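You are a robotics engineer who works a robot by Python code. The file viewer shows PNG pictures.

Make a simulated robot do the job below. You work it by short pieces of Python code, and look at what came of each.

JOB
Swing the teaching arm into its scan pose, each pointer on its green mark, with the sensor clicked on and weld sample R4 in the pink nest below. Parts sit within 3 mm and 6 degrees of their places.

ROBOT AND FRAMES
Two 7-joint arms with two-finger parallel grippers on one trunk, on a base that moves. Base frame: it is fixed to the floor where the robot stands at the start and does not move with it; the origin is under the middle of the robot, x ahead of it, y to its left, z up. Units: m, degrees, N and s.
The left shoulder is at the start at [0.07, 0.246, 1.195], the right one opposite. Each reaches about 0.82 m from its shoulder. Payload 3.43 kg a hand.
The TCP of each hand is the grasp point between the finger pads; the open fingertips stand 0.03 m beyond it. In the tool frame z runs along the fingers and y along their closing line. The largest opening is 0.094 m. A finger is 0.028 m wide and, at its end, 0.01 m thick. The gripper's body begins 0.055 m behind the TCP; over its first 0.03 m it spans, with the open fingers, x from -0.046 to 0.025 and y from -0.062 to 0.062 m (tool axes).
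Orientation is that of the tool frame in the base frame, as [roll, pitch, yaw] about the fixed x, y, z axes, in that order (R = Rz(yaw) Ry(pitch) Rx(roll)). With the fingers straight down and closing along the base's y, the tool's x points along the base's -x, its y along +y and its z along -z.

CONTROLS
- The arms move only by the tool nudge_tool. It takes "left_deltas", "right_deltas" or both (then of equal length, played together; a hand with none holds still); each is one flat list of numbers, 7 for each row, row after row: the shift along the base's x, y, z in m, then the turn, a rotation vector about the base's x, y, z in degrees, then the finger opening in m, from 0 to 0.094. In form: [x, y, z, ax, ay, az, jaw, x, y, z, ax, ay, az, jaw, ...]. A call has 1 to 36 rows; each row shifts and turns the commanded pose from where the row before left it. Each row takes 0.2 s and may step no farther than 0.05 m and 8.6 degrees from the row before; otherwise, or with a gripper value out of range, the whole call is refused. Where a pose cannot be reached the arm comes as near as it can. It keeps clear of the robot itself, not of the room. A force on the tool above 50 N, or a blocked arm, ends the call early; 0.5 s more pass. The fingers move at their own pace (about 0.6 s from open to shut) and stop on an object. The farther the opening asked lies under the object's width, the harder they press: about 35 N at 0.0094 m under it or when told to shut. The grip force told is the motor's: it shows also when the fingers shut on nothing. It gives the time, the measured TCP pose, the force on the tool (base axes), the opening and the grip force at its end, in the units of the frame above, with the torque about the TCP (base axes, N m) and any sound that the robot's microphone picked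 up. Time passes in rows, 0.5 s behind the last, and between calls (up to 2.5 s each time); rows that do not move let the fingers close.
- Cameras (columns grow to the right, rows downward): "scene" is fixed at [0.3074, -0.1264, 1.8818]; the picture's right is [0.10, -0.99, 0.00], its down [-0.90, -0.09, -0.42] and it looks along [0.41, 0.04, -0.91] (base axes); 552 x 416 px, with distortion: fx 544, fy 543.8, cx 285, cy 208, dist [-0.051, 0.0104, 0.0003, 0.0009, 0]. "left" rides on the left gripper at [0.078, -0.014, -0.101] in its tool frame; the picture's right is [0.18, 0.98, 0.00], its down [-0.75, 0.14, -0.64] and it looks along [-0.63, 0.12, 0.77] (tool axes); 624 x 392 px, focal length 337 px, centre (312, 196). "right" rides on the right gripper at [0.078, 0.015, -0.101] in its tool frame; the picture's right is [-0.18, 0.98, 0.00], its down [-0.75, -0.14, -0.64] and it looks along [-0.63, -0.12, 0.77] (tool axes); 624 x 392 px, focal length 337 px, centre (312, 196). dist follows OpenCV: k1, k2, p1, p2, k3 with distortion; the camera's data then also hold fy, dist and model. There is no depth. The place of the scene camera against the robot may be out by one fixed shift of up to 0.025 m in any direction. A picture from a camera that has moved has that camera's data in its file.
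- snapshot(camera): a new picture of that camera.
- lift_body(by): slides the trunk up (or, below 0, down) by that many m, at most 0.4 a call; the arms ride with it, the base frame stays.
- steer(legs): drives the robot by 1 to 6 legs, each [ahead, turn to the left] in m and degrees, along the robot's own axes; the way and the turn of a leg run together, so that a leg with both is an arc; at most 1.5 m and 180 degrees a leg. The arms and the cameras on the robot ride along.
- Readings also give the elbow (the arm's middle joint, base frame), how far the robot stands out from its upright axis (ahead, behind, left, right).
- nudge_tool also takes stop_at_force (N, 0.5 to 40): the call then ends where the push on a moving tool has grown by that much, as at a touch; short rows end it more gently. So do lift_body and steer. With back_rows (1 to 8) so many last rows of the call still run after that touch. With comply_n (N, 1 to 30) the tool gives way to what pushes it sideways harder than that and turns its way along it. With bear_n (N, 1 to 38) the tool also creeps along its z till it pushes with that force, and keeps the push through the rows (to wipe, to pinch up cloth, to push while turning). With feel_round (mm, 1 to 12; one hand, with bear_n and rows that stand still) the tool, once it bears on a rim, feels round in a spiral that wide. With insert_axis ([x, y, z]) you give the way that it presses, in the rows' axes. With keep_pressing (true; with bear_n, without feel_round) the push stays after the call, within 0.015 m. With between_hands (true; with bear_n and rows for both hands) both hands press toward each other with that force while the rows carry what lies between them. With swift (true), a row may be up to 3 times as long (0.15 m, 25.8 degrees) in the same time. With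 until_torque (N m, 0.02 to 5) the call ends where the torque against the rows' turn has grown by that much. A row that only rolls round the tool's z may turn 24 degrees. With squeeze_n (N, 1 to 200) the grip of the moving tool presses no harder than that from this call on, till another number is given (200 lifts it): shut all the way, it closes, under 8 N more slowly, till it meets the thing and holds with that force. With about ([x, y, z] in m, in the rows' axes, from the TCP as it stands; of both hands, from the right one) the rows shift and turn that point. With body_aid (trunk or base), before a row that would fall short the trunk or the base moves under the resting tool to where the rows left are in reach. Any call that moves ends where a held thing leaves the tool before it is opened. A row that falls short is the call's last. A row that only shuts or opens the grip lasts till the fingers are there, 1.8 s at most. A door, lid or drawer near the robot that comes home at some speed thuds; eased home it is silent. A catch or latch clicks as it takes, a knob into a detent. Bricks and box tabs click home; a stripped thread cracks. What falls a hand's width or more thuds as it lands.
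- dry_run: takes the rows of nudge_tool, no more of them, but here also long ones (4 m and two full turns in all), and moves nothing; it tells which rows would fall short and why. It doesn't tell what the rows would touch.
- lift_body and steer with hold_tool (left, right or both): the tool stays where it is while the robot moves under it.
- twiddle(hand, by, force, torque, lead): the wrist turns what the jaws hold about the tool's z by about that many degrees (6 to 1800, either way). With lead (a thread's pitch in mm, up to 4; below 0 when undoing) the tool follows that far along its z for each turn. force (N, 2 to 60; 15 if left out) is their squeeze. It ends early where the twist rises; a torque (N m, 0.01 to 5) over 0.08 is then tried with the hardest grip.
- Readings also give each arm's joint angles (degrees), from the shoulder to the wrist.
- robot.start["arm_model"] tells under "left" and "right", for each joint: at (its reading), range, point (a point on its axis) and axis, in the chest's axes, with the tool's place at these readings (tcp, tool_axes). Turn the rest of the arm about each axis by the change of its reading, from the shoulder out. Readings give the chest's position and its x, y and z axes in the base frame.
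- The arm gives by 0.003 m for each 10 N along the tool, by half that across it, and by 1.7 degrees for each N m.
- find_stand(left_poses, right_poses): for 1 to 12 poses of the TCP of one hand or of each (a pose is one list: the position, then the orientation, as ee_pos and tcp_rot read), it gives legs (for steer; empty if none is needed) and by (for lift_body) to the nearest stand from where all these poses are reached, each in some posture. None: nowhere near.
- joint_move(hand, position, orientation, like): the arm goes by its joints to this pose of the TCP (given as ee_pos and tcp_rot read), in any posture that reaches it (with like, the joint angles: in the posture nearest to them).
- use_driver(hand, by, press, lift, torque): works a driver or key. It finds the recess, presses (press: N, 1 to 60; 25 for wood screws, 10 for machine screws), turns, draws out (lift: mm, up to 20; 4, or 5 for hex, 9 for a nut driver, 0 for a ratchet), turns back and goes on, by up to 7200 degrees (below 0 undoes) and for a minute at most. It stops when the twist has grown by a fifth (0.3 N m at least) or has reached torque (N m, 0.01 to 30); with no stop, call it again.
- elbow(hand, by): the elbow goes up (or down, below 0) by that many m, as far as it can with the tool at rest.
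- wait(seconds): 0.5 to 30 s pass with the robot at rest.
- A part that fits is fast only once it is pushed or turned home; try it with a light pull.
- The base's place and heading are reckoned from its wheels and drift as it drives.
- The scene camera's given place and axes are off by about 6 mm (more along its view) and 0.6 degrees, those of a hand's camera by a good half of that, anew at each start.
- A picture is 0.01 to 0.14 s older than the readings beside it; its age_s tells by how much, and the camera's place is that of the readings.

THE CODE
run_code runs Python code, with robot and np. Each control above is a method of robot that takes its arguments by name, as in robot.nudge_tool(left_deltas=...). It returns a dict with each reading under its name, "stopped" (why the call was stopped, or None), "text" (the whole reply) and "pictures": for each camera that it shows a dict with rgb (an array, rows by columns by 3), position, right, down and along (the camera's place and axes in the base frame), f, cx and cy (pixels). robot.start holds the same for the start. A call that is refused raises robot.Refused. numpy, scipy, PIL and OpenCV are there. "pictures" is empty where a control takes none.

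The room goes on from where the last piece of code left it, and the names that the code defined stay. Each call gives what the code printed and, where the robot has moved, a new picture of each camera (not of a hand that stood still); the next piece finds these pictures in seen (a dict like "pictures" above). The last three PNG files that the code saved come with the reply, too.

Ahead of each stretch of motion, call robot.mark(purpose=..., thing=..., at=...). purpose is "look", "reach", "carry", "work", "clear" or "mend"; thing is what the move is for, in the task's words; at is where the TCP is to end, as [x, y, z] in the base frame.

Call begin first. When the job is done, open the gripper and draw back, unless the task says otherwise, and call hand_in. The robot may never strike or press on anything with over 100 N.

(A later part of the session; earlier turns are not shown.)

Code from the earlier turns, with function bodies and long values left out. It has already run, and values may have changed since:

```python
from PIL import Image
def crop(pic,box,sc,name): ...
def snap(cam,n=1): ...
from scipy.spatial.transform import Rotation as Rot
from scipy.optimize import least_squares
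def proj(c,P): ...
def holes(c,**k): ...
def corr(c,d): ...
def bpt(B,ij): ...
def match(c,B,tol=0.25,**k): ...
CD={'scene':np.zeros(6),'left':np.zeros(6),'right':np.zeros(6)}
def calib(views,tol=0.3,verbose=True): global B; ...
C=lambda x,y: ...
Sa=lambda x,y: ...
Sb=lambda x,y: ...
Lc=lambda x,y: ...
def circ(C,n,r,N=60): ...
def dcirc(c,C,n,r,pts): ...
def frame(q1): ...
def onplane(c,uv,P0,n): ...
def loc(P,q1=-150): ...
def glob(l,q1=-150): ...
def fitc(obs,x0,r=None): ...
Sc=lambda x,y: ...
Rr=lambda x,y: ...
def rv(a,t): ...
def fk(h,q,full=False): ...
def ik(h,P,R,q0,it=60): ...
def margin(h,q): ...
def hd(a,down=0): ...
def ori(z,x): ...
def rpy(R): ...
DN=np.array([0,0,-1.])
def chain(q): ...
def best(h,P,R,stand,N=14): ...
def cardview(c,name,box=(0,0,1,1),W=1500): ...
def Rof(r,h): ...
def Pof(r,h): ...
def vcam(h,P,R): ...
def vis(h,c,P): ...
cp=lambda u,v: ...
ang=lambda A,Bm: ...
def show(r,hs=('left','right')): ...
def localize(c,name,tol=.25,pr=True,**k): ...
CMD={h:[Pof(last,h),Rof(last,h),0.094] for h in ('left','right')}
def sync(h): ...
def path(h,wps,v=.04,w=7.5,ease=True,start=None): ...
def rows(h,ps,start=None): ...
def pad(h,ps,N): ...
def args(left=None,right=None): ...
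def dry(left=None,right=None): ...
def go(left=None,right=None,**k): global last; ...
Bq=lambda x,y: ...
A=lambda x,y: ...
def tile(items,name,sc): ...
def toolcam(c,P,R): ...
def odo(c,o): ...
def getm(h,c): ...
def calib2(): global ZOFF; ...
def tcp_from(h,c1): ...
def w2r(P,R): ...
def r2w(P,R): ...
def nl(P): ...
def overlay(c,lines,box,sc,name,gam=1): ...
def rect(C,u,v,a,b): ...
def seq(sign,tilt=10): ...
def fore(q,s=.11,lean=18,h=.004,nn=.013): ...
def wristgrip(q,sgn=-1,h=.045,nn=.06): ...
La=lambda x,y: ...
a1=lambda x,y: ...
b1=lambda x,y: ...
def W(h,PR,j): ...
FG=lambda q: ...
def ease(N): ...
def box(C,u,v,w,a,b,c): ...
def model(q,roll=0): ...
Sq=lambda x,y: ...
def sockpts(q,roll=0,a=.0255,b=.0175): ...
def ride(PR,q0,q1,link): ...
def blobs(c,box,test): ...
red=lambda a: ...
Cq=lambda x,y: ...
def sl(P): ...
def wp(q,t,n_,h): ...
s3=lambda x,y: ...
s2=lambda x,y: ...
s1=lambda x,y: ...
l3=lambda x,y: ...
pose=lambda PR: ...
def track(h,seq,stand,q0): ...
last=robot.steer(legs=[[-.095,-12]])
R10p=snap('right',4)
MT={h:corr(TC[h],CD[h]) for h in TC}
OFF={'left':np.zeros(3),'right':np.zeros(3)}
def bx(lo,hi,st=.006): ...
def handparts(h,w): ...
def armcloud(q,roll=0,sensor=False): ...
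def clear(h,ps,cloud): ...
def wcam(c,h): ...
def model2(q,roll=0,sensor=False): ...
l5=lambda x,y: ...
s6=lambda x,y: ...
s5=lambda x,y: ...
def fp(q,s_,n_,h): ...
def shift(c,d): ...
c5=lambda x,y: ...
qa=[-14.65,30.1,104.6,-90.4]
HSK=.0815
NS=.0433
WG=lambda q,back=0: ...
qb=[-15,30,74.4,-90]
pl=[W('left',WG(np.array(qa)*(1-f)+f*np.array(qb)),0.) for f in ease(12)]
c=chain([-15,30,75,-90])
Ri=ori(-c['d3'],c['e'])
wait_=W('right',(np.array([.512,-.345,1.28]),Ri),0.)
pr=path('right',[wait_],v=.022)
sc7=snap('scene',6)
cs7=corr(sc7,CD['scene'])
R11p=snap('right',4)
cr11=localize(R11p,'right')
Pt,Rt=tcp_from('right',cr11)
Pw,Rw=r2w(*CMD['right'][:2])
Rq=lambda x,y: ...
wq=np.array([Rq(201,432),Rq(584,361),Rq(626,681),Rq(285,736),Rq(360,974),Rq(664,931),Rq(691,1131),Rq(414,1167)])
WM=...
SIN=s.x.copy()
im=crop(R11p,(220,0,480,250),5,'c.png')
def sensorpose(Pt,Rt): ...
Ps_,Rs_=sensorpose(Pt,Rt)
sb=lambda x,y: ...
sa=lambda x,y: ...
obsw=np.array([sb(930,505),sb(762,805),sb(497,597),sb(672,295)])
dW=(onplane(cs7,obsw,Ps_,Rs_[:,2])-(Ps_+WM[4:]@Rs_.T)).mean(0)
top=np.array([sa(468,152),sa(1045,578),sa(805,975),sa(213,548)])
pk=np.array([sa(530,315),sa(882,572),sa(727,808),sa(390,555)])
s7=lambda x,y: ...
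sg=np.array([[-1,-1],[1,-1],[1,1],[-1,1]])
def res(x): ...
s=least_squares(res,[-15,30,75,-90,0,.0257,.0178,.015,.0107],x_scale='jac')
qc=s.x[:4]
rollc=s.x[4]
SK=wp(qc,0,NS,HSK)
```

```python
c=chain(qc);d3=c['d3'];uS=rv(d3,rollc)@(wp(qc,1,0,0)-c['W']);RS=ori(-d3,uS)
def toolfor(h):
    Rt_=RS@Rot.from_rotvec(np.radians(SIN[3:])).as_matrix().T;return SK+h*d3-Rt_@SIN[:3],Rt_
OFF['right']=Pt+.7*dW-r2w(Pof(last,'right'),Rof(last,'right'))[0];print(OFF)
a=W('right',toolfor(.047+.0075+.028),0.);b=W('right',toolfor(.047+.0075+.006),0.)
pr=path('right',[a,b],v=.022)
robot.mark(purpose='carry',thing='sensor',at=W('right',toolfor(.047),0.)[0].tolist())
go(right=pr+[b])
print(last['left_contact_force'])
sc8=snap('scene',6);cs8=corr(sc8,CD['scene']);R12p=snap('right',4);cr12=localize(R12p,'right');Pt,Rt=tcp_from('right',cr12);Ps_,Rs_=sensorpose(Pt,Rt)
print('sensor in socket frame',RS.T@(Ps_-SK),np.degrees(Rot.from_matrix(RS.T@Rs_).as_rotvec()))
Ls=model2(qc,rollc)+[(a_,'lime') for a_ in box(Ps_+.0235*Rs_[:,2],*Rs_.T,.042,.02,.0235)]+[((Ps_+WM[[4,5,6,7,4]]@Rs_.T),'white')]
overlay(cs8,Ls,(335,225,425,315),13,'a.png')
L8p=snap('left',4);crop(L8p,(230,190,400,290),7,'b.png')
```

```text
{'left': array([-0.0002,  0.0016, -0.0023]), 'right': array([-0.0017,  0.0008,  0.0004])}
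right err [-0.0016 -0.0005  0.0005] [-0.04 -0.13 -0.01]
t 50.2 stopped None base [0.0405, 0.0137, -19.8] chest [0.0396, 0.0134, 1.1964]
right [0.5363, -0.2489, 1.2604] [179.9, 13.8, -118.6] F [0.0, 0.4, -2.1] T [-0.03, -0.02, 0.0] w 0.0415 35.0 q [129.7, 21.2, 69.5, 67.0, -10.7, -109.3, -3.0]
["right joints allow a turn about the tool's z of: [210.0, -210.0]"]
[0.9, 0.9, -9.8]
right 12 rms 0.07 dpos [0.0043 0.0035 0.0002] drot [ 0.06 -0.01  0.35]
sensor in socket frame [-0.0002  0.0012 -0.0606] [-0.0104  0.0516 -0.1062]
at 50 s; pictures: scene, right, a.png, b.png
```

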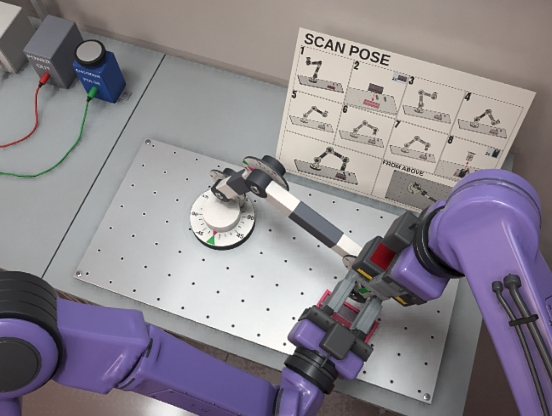

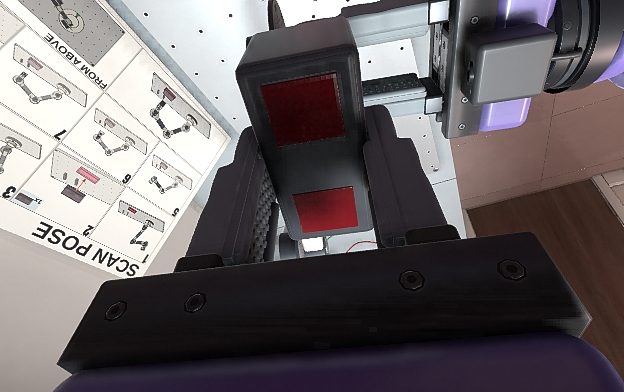

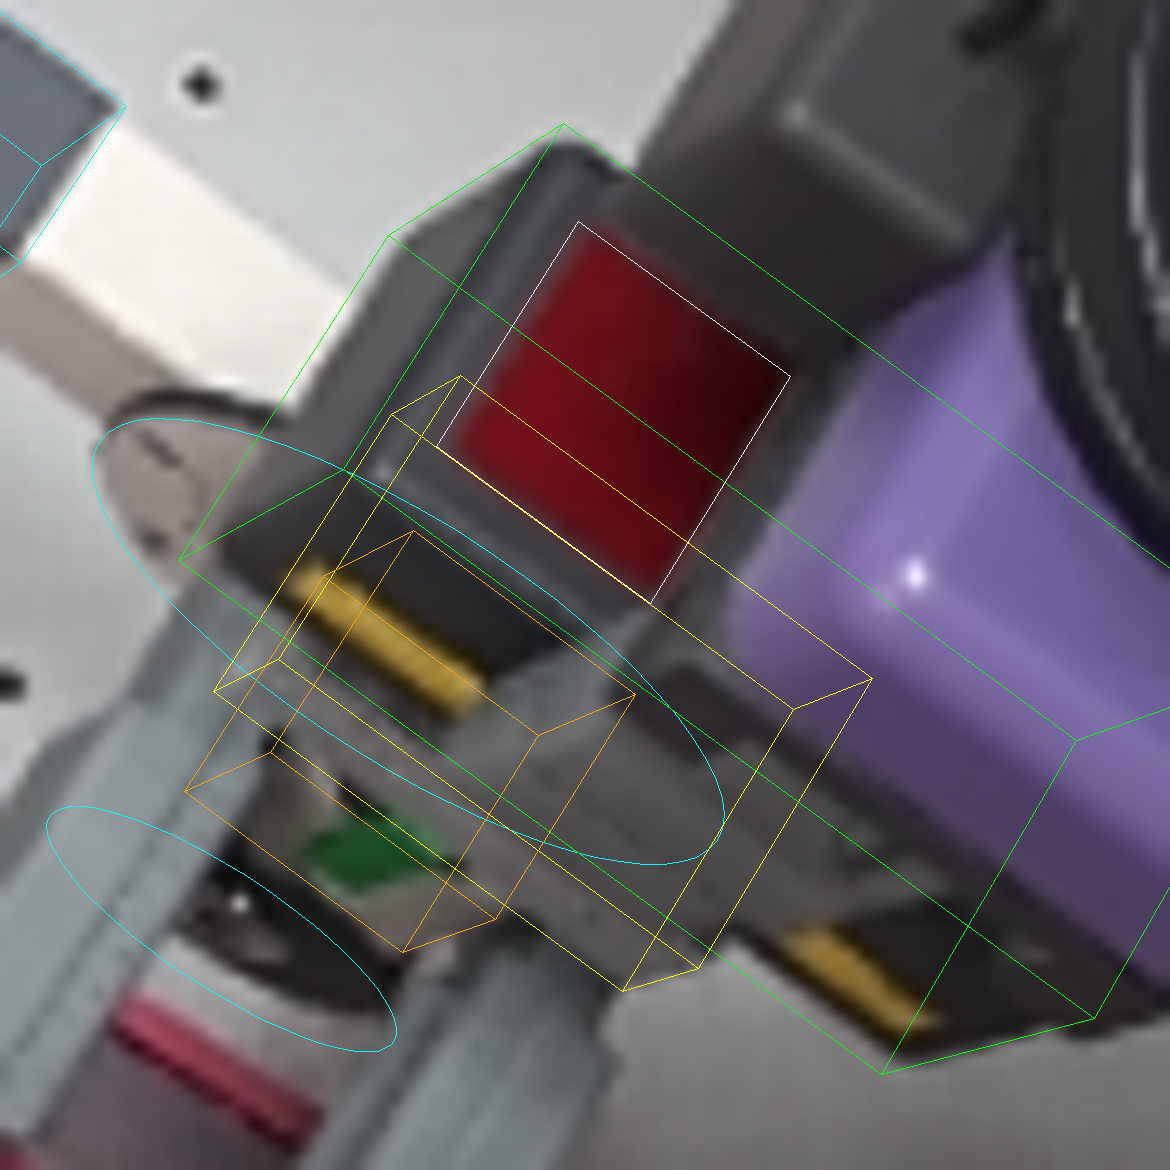

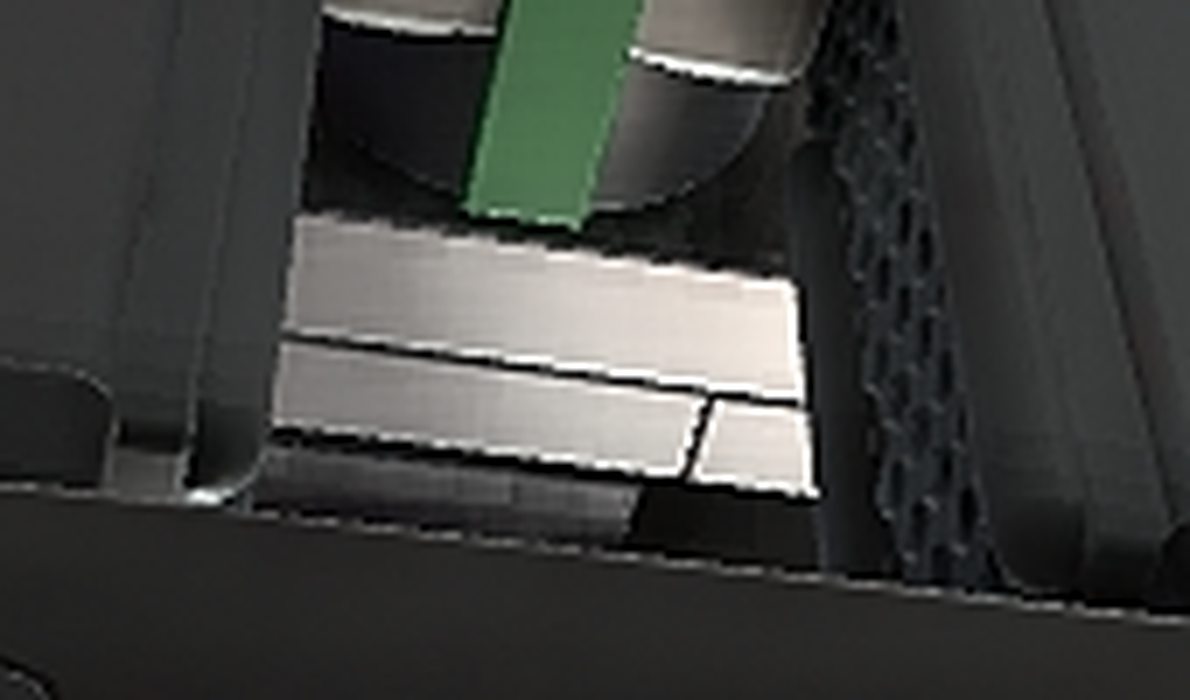

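```python
cl8=shift(wcam(L8p,'left'),OFF['left']);l8=lambda x,y:(230+x/7,190+y/7);vS=RS[:,1]
sf=lambda P:(P-SK)@RS
print('v is n?',vS@chain(qc)['n'])
print('seam',sf(onplane(cl8,[l8(690,477),l8(710,400)],SK+.0177*vS,vS)))
print('plug edge',sf(onplane(cl8,[l8(640,490),l8(626,545)],SK+.0099*vS,vS)))
```

```text
v is n? 0.9999910938320077
seam [[-0.0141  0.0177  0.0026]
 [-0.0138  0.0177  0.0104]]
plug edge [[-0.013   0.0099 -0.0085]
 [-0.0132  0.0099 -0.0149]]
at 50 s; pictures: none, as the robot has not moved
```

```python
P0,R0_=CMD['right'][:2];zt=R0_[:,2]
robot.mark(purpose='work',thing='sensor',at=(P0+.0135*zt).tolist())
go(right=[(P0+d*zt,R0_,0.) for d in np.arange(.003,.0271,.003)],stop_at_force=15)
print(last['left_contact_force'],last['left_ee_pos'],'travel',(Pof(last,'right')-P0)@R0_)
sc9=snap('scene',4);cs9=corr(sc9,CD['scene']);L9p=snap('left',4);crop(L9p,(230,190,400,290),7,'b.png');crop(sc9,(335,225,425,315),10,'a.png')
```

```text
right err [-0.0023 -0.0022  0.0104] [ 0.35 -0.45  0.26]
t 52.6 stopped stopped in row 9 (right hand): the force on the tool changed by as much as was asked; the commanded pose now lies on the row's line, as far along as the tool got base [0.0405, 0.0137, -19.8] chest [0.0401, 0.0136, 1.1968]
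right [0.5386, -0.2449, 1.2441] [180.0, 14.3, -118.3] F [-0.1, -1.2, -1.4] T [0.21, -0.31, -0.01] w 0.0415 34.2 q [128.9, 21.9, 68.9, 69.5, -13.1, -105.2, -4.4]
["right joints allow a turn about the tool's z of: [210.0, -210.0]", 'heard: snap', "stopped in row 9 (right hand): the force on the tool changed by as much as was asked; the commanded pose now lies on the row's line, as far along as the tool got"]
[-0.5, 0.8, -9.0] [0.5288, -0.2166, 1.1536] travel [0.0005 0.001  0.0162]
at 53 s; pictures: scene, right, b.png, a.png
```

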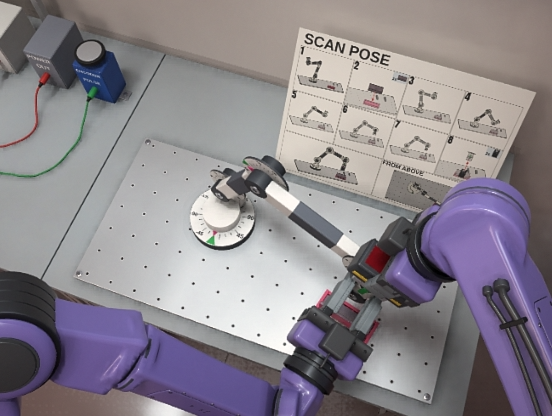

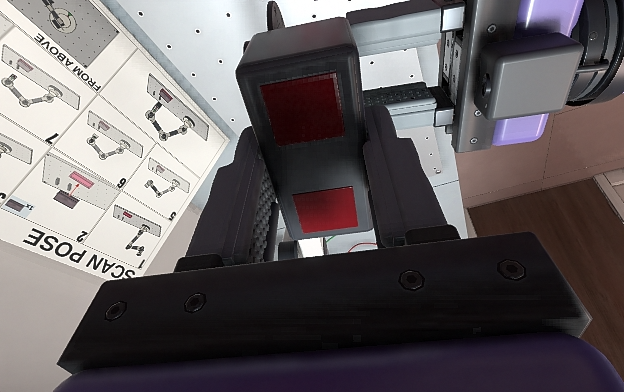

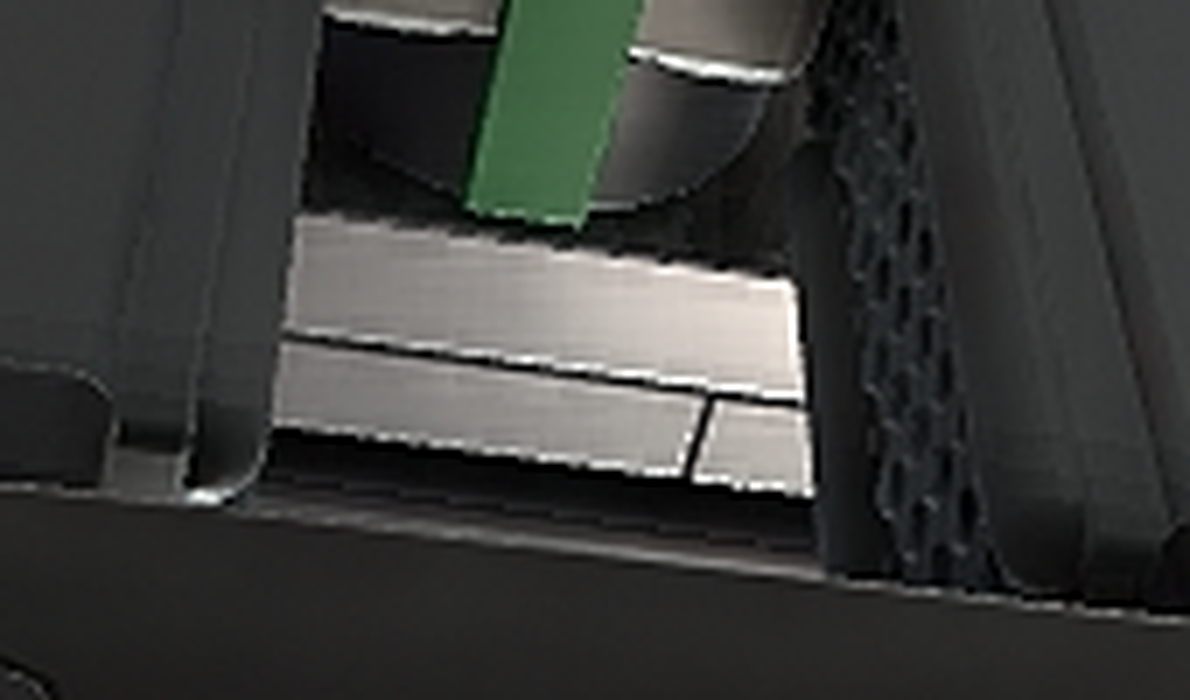

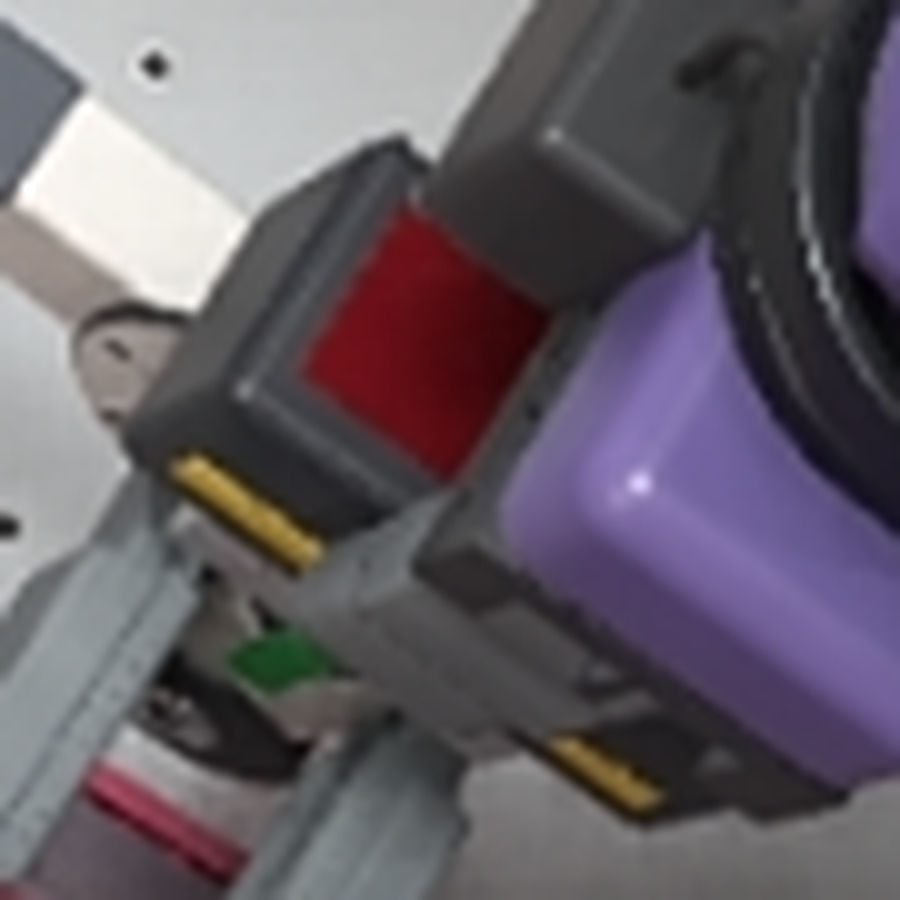

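```python
P0,R0_=CMD['right'][:2];ax=w2r(SK,RS)[1][:,2]*-1;C0=P0+R0_@SIN[:3]
pr=[]
for f in ease(13):
    M=rv(ax,90.2*f);pr.append((C0+M@(P0-C0),M@R0_,0.))
Pl,Rl=CMD['left'][:2];pl=[(Pl-.0028*ax*min(1,(i+1)/4),Rl,0.) for i in range(13)]
e_=(pr[-1][0]+.003*ax,pr[-1][1],0.);pr+=[e_,e_,e_]
dry(left=pl,right=pr)
robot.mark(purpose='work',thing='teaching arm',at=pr[12][0].tolist())
go(left=pl,right=pr)
L10p=snap('left',4);crop(L10p,(230,130,400,290),6,'b.png')
```

```text
dry 13 16 every row is in reach
left err [0.0002 0.0001 0.0029] [ 0.14  0.46 -0.28]
right err [-0.0007  0.0017 -0.0002] [-0.21  0.09 -0.39]
t 56.8 stopped None base [0.0405, 0.0137, -19.8] chest [0.0392, 0.0122, 1.1961]
left [0.5284, -0.2159, 1.1541] [91.9, 75.7, 62.4] F [-1.8, -3.0, 0.2] T [-0.04, -0.03, -0.07] w 0.0334 35.1 q [131.6, 1.6, 51.0, 115.2, -128.2, -93.7, 148.9]
right [0.5329, -0.2449, 1.246] [-166.2, -0.1, -28.5] F [-0.6, 2.0, 0.1] T [0.07, 0.02, -0.01] w 0.0415 34.5 q [116.0, 24.6, 90.3, 70.5, -23.5, -118.5, -80.7]
["left joints allow a turn about the tool's z of: [70.0, -70.0]", "right joints allow a turn about the tool's z of: [300.0, -130.0]", 'heard: pop, click, click, click, click']
at 57 s; pictures: scene, right, b.png
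```

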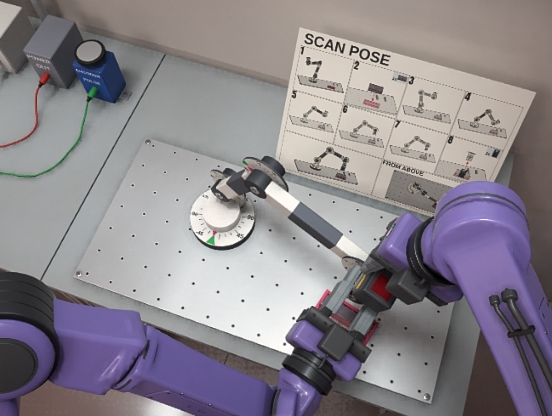

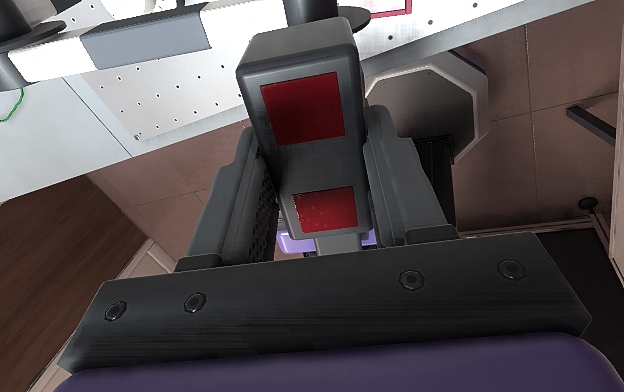

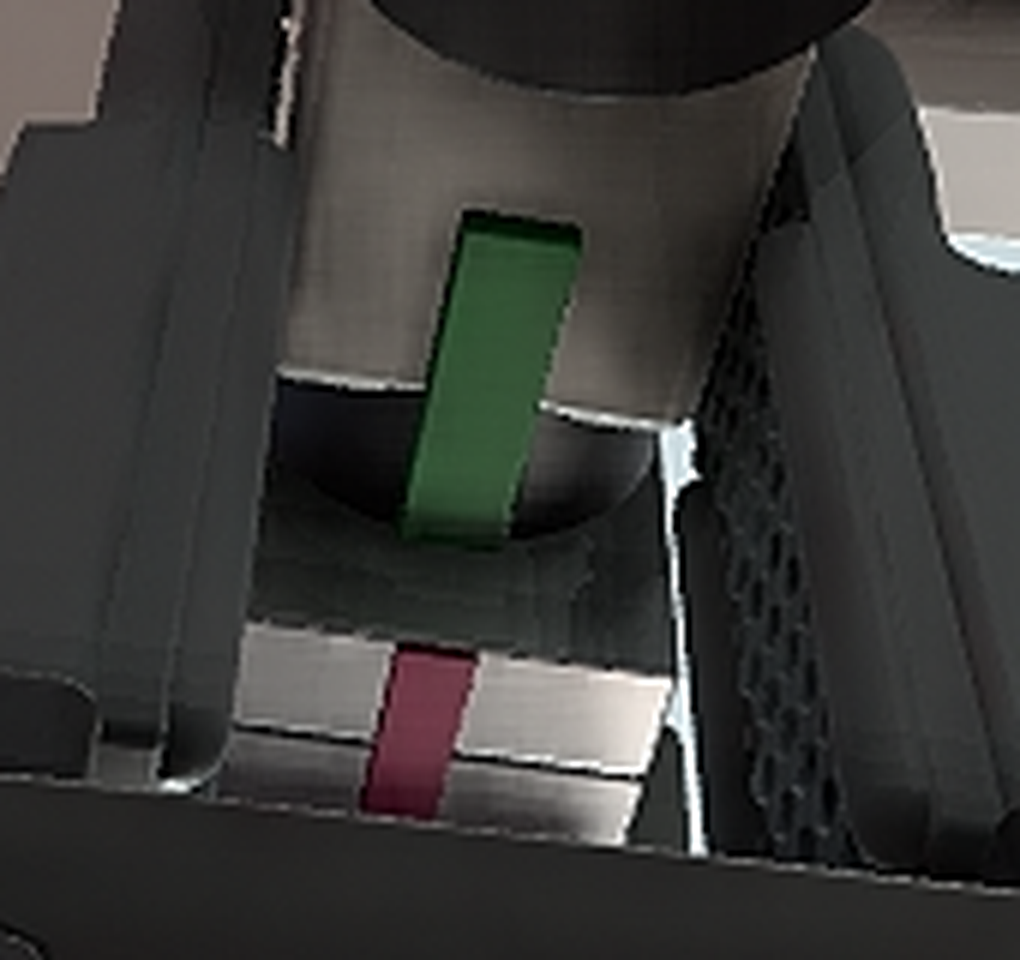

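```python
P0,R0_=CMD['right'][:2];zt=R0_[:,2];Pl,Rl=CMD['left'][:2];p00=Pof(last,'right')
ds=np.arange(.002,.0181,.002)
robot.mark(purpose='mend',thing='sensor',at=(P0+.003*zt).tolist())
go(right=[(P0+d*zt,R0_,0.) for d in ds],left=[(Pl+.002*ax*min(1,(i+1)/3),Rl,0.) for i in range(len(ds))],stop_at_force=15)
print('travel',(Pof(last,'right')-p00)@R0_)
sc10=snap('scene',4);crop(sc10,(335,235,425,325),10,'a.png')
```

```text
left err [ 0.0009  0.0007 -0.0004] [ 0.54  0.82 -0.11]
right err [-0.0013 -0.0023  0.0146] [-0.49 -0.21 -0.39]
t 58.7 stopped stopped in row 7 (right hand): the force on the tool changed by as much as was asked; the commanded pose now lies on the row's line, as far along as the tool got base [0.0405, 0.0137, -19.8] chest [0.0393, 0.0129, 1.1947]
left [0.5288, -0.2158, 1.1527] [93.9, 75.5, 64.5] F [-1.3, -3.6, -8.6] T [0.13, 0.08, -0.07] w 0.0334 35.1 q [131.8, 1.6, 51.2, 115.1, -127.6, -93.4, 148.3]
right [0.5343, -0.2451, 1.2433] [-166.3, -0.5, -28.5] F [-0.9, -0.2, 0.5] T [-0.01, -0.04, -0.03] w 0.0415 34.6 q [116.1, 24.9, 89.9, 71.2, -24.1, -117.5, -81.0]
["left joints allow a turn about the tool's z of: [70.0, -70.0]", "right joints allow a turn about the tool's z of: [310.0, -130.0]", "stopped in row 7 (right hand): the force on the tool changed by as much as was asked; the commanded pose now lies on the row's line, as far along as the tool got"]
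travel [0.0013 0.0002 0.0027]
at 59 s; pictures: scene, right, a.png
```

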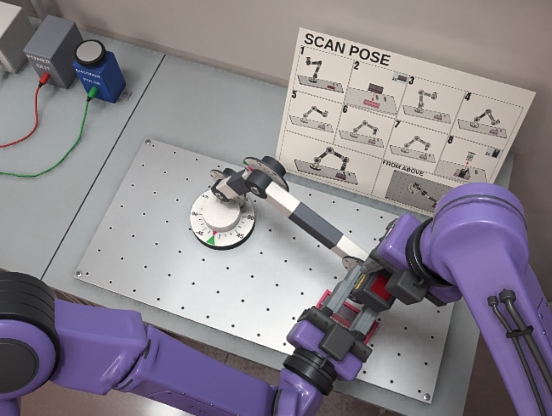

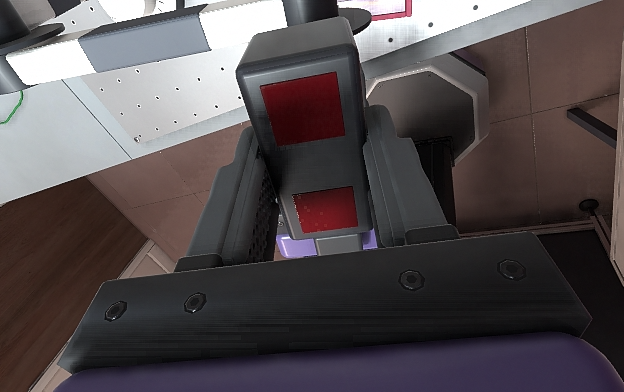

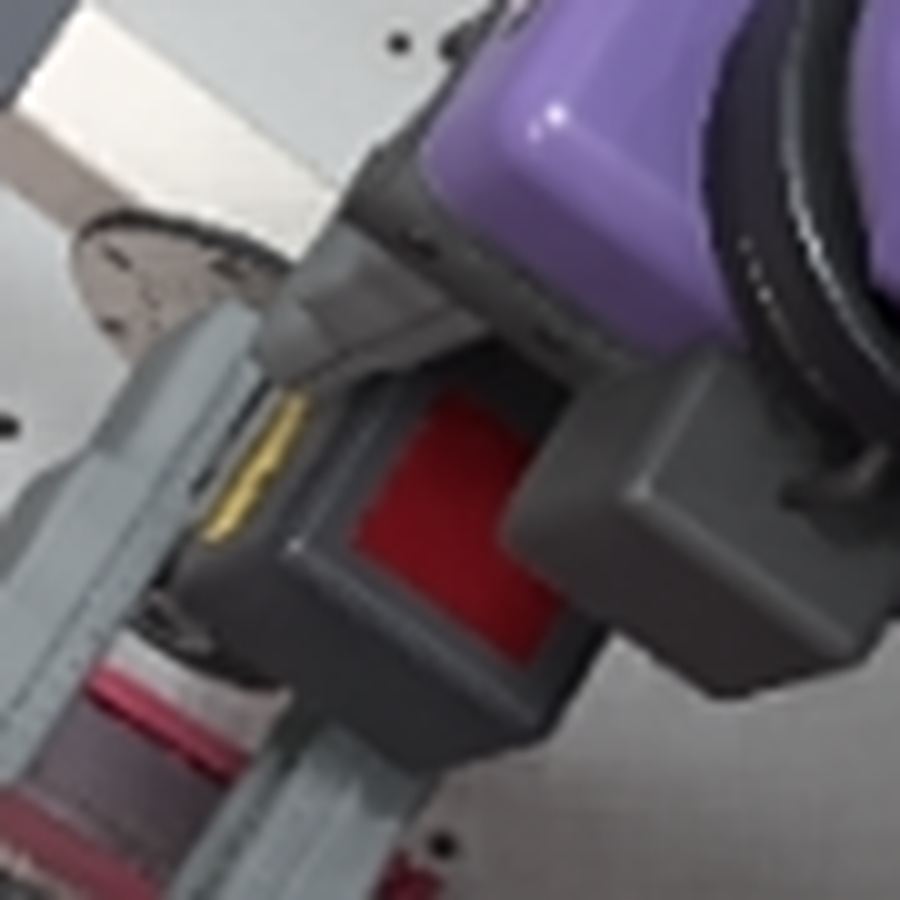

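```python
L11p=snap('left',4);R13p=snap('right',4);cl11=shift(wcam(L11p,'left'),OFF['left']);cr13=localize(R13p,'right');Pt,Rt=tcp_from('right',cr13);Ps_,Rs_=sensorpose(Pt,Rt)
print('sensor in socket frame',RS.T@(Ps_-SK),np.degrees(Rot.from_matrix(RS.T@Rs_).as_rotvec()))
def strip(c,test,box,n_,q):
    """t of a coloured strip's middle, row by row, on the plane at n_"""
    a=c['rgb'].astype(float);x0,y0,x1,y1=box;out=[];ch=chain(q);t3=wp(q,1,0,0)-ch['W']
    for y in range(y0,y1):
        w=test(a[y,x0:x1])
        if w.max()>12:
            w=np.clip(w/w.max()*1.6-.3,0,1);P=onplane(c,[(x0+(w*np.arange(len(w))).sum()/w.sum()+.5,y+.5)],wp(q,0,n_,0),ch['n'])[0]-ch['W'];out.append([P@t3,P@ch['d3']])
    return np.array(out)
gt=lambda a:np.clip(a[:,1]-(a[:,0]+a[:,2])/2,0,None);rt=lambda a:np.clip(a[:,0]-a[:,1]-12,0,None)
for nm,c_ in (('now',cl11),('after roll',shift(wcam(L10p,'left'),OFF['left']))):
    g_=strip(c_,gt,(285,172,335,215),NS+.0175,qc);r_=strip(c_,rt,(280,241,320,262),NS+.0268,qc);print(nm,g_[::10].round(4).tolist(),r_[::6].round(4).tolist())
crop(L11p,(230,130,400,290),6,'b.png');overlay(cr13,model2(qc,90,True),(0,0,440,260),3,'a.png',.7)
```

```text
right 18 rms 0.1 dpos [ 0.0062  0.0038 -0.0011] drot [-0.01 -0.05  0.4 ]
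sensor in socket frame [ 0.0006  0.0015 -0.0424] [ -0.0493   0.0643 -90.0984]
now [[-0.0006, 0.0333], [-0.0005, 0.0383], [-0.0007, 0.0436], [-0.0006, 0.0491], [-0.0007, 0.0549]] [[-0.0002, 0.0635], [-0.0003, 0.0674], [-0.0003, 0.0714], [-0.0002, 0.0755]]
after roll [[-0.0018, 0.0321], [-0.0016, 0.0373], [-0.0018, 0.0425], [-0.0017, 0.0481], [-0.0018, 0.054]] [[-0.0014, 0.0627], [-0.0015, 0.0666], [-0.0015, 0.0707], [-0.0014, 0.0749]]
at 59 s; pictures: b.png, a.png
```

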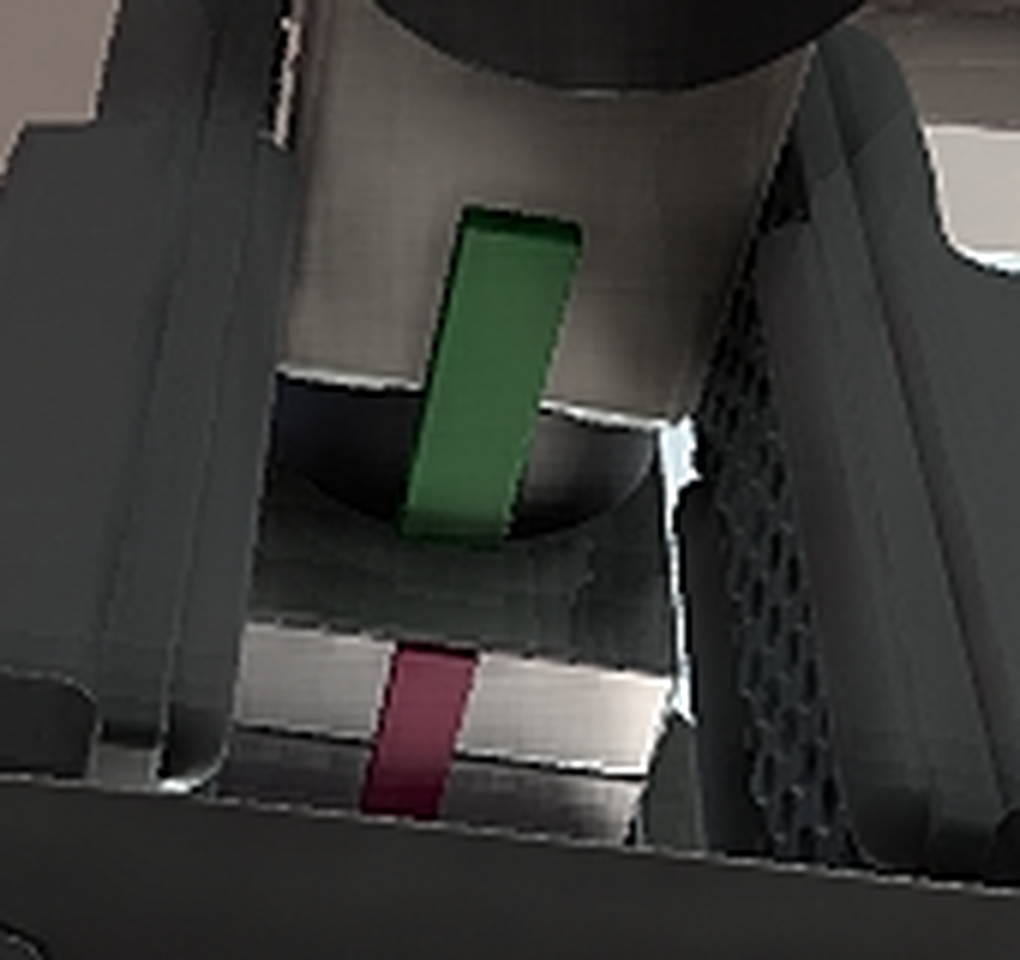

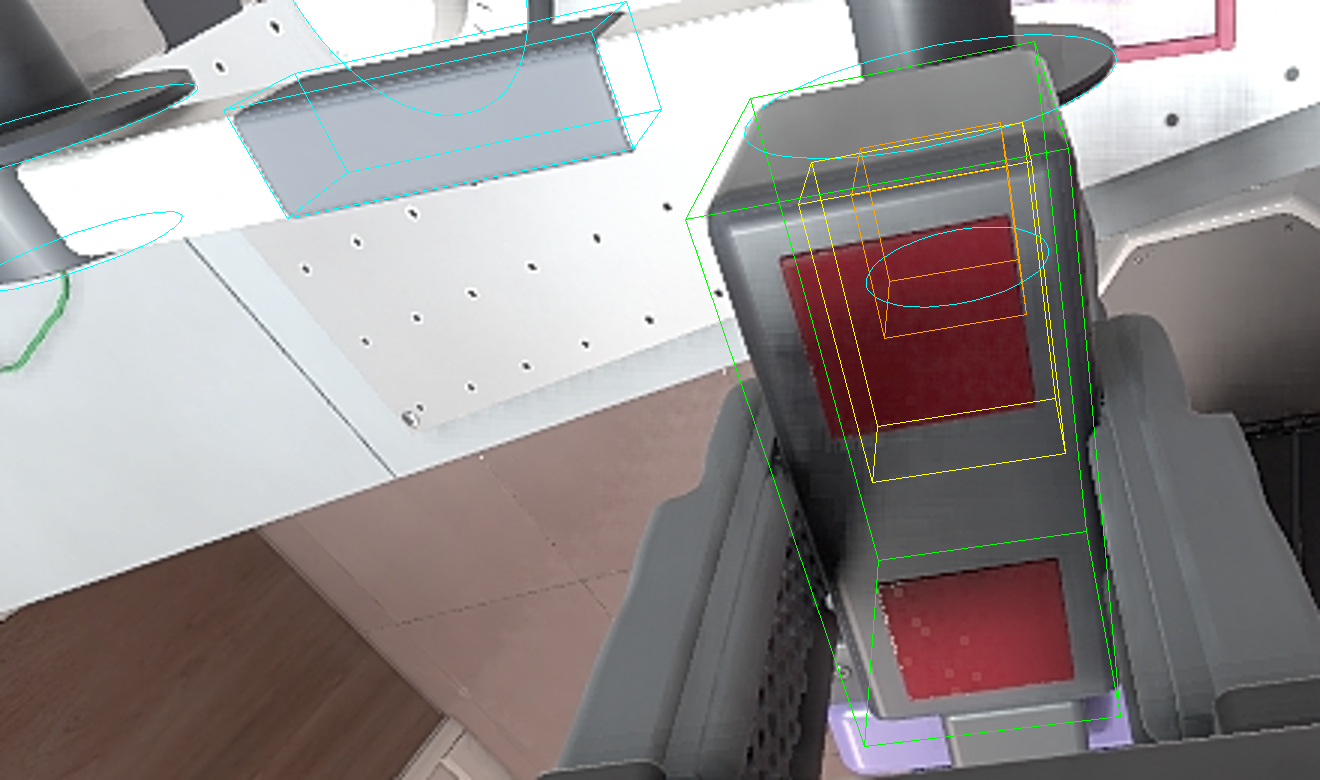

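```python
P0,R0_=CMD['right'][:2];zt=R0_[:,2];p00=Pof(last,'right')
robot.mark(purpose='mend',thing='sensor',at=(P0-.006*zt).tolist())
go(right=[(P0-d*zt,R0_,0.) for d in (.002,.004,.006,.006,.006)],stop_at_force=6)
print('travel',(Pof(last,'right')-p00)@R0_,'left',last['left_contact_force'])
L12p=snap('left',4);crop(L12p,(230,130,400,290),6,'b.png')
```

```text
right err [ 0.0005 -0.0011 -0.0013] [ 0.18  0.13 -0.1 ]
t 59.9 stopped None base [0.0405, 0.0137, -19.8] chest [0.0394, 0.0131, 1.195]
right [0.5341, -0.2474, 1.2478] [-166.2, -0.3, -28.6] F [-1.3, 1.1, -2.9] T [0.07, 0.11, 0.01] w 0.0415 34.8 q [116.7, 24.5, 89.6, 70.2, -22.9, -118.4, -81.0]
["right joints allow a turn about the tool's z of: [300.0, -120.0]"]
travel [ 0.001   0.001  -0.0049] left [-1.6, -3.2, -7.4]
at 60 s; pictures: scene, right, b.png
```

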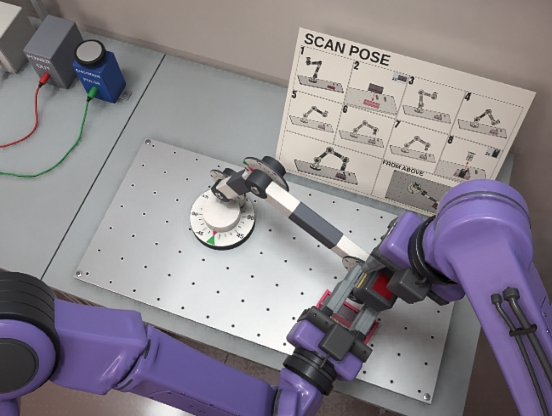

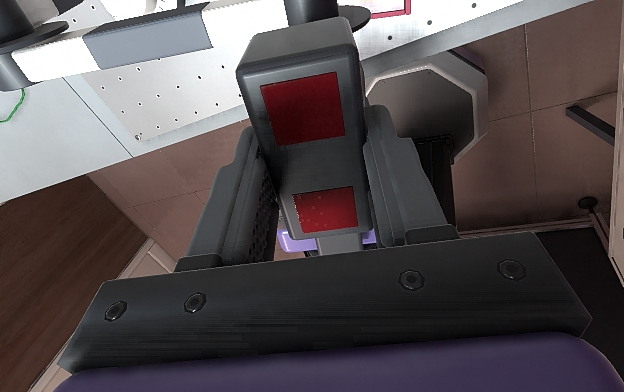

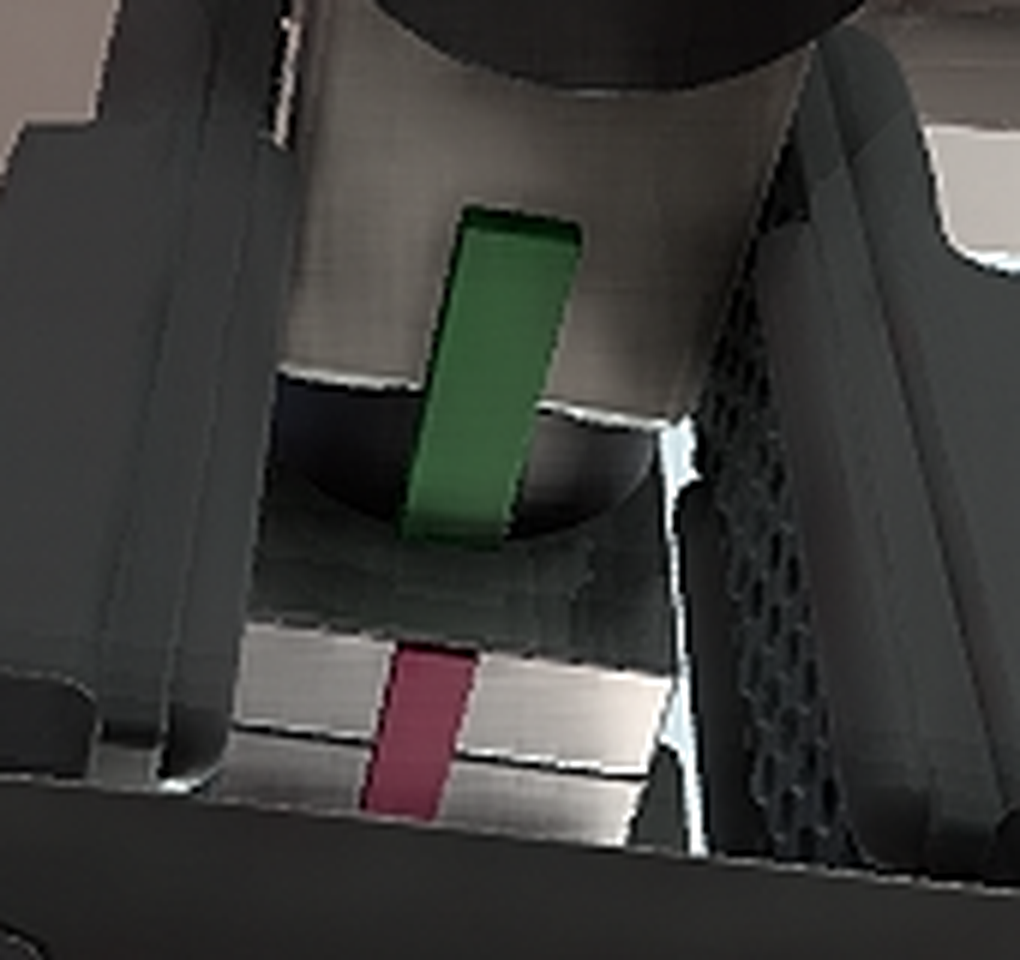

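```python
P0,R0_=CMD['right'][:2];zt=R0_[:,2]
ds=[-.003,-.006,-.004]+list(np.arange(-.001,.0231,.003))
robot.mark(purpose='mend',thing='sensor',at=(P0+.006*zt).tolist())
go(right=[(P0+d*zt,R0_,0.) for d in ds],stop_at_force=19)
print('travel',(Pof(last,'right')-p00)@R0_,'left',last['left_contact_force'])
```

```text
right err [-0.0021 -0.0045  0.0164] [ 0.61 -0.34 -0.19]
t 62.7 stopped stopped in row 11 (right hand): the force on the tool changed by as much as was asked; the commanded pose now lies on the row's line, as far along as the tool got base [0.0405, 0.0137, -19.8] chest [0.0392, 0.0127, 1.1948]
right [0.5342, -0.2461, 1.2432] [-165.6, -0.5, -28.7] F [-2.1, -1.9, 0.3] T [0.03, -0.02, 0.05] w 0.0415 35.1 q [116.6, 25.2, 89.1, 71.7, -24.1, -116.2, -81.7]
["right joints allow a turn about the tool's z of: [310.0, -130.0]", 'heard: snap', "stopped in row 11 (right hand): the force on the tool changed by as much as was asked; the commanded pose now lies on the row's line, as far along as the tool got"]
travel [ 0.0004  0.0009 -0.0001] left [-0.4, -2.6, -10.4]
at 63 s; pictures: scene, right
```

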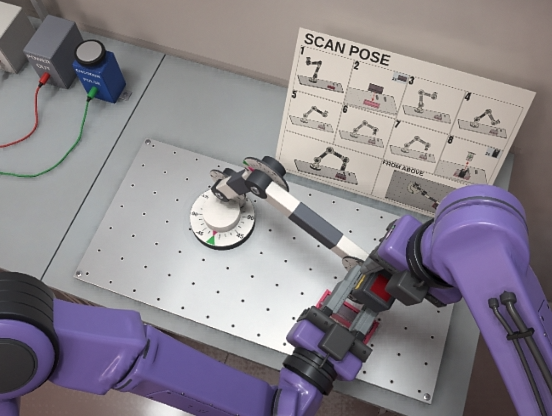

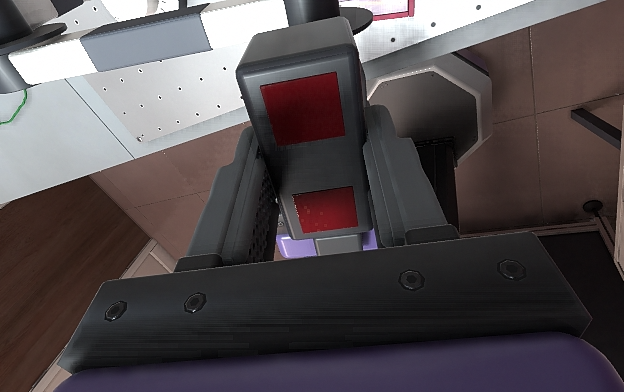

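```python
P0,R0_=CMD['right'][:2];zt=R0_[:,2];p01=Pof(last,'right')
robot.mark(purpose='work',thing='sensor',at=(P0-.002*zt).tolist())
go(right=[(P0-d*zt,R0_,0.) for d in (.001,.002,.003,.0038,.0038,.0038)],stop_at_force=6)
print('travel',(Pof(last,'right')-p01)@R0_,'left',last['left_contact_force'])
```

```text
right err [-0.0001  0.0011 -0.0039] [-0.35  0.19 -0.  ]
t 64.5 stopped stopped in row 6 (right hand): the force on the tool changed by as much as was asked; the commanded pose now lies on the row's line, as far along as the tool got base [0.0405, 0.0137, -19.8] chest [0.0406, 0.0138, 1.196]
right [0.5336, -0.2458, 1.243] [-166.0, -0.5, -28.7] F [-0.1, 0.7, -0.4] T [-0.01, 0.0, 0.04] w 0.0415 35.3 q [116.9, 25.1, 88.8, 71.4, -23.7, -116.6, -81.6]
["right joints allow a turn about the tool's z of: [310.0, -130.0]", "stopped in row 6 (right hand): the force on the tool changed by as much as was asked; the commanded pose now lies on the row's line, as far along as the tool got"]
travel [-0.0007  0.0001  0.0002] left [-1.3, -0.5, -10.0]
at 64 s; pictures: scene
```

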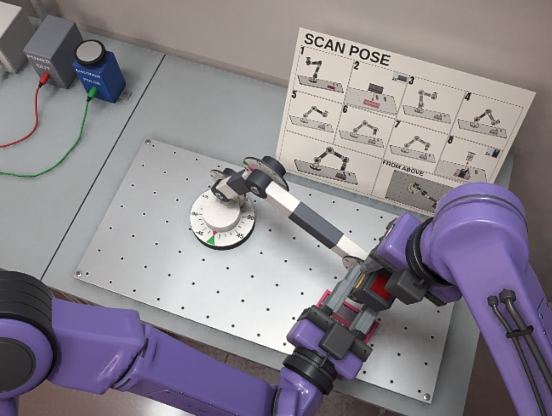

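```python
P0,R0_=CMD['right'][:2];zt=R0_[:,2]
park=np.array([.46,-.45,1.29])
pr=[(P0,R0_,.062),(P0,R0_,.068)]+path('right',[(P0-.045*zt,R0_,.075),((P0+park)/2+[0,0,.04],R0_,.085),(park,ori(DN,hd(-40)),.094)],v=.032,start=(P0,R0_,.068))
print(clear('right',pr[2:],armcloud(qc,90,True)));dry(right=pr)
robot.mark(purpose='clear',thing='sensor',at=park.tolist())
go(right=pr);print(last['left_contact_force'],last['left_ft_torque'],last['left_ee_pos'],last['left_tcp_rot'])
sc11=snap('scene',6);cs11=corr(sc11,CD['scene']);overlay(cs11,model2(qc,90,True),(335,225,425,325),11,'a.png')
L13p=snap('left',4);cl13=shift(wcam(L13p,'left'),OFF['left']);overlay(cl13,model2(qc,90,True),(220,0,624,270),3.8,'b.png',.7)
```

```text
{'fing': 0.013, 'zmin': 1.2218, 'body': 0.0775, 'cam': 0.1143}
dry 0 11 every row is in reach
right err [0.0021 0.0011 0.0015] [-0.08  0.06 -0.1 ]
t 68.0 stopped None base [0.0405, 0.0137, -19.8] chest [0.0404, 0.014, 1.1962]
right [0.4621, -0.4489, 1.2915] [179.9, 0.0, -40.1] F [0.4, 0.4, 0.9] T [0.0, -0.01, 0.01] w 0.0929 0.1 q [130.3, 37.7, 72.7, 63.6, -7.7, -144.7, -76.6]
["right joints allow a turn about the tool's z of: [310.0, -110.0]"]
[0.5, 0.6, -8.0] [0.14, 0.16, -0.09] [0.5286, -0.2163, 1.1545] [96.9, 75.6, 67.3]
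at 68 s; pictures: scene, right, a.png, b.png
```

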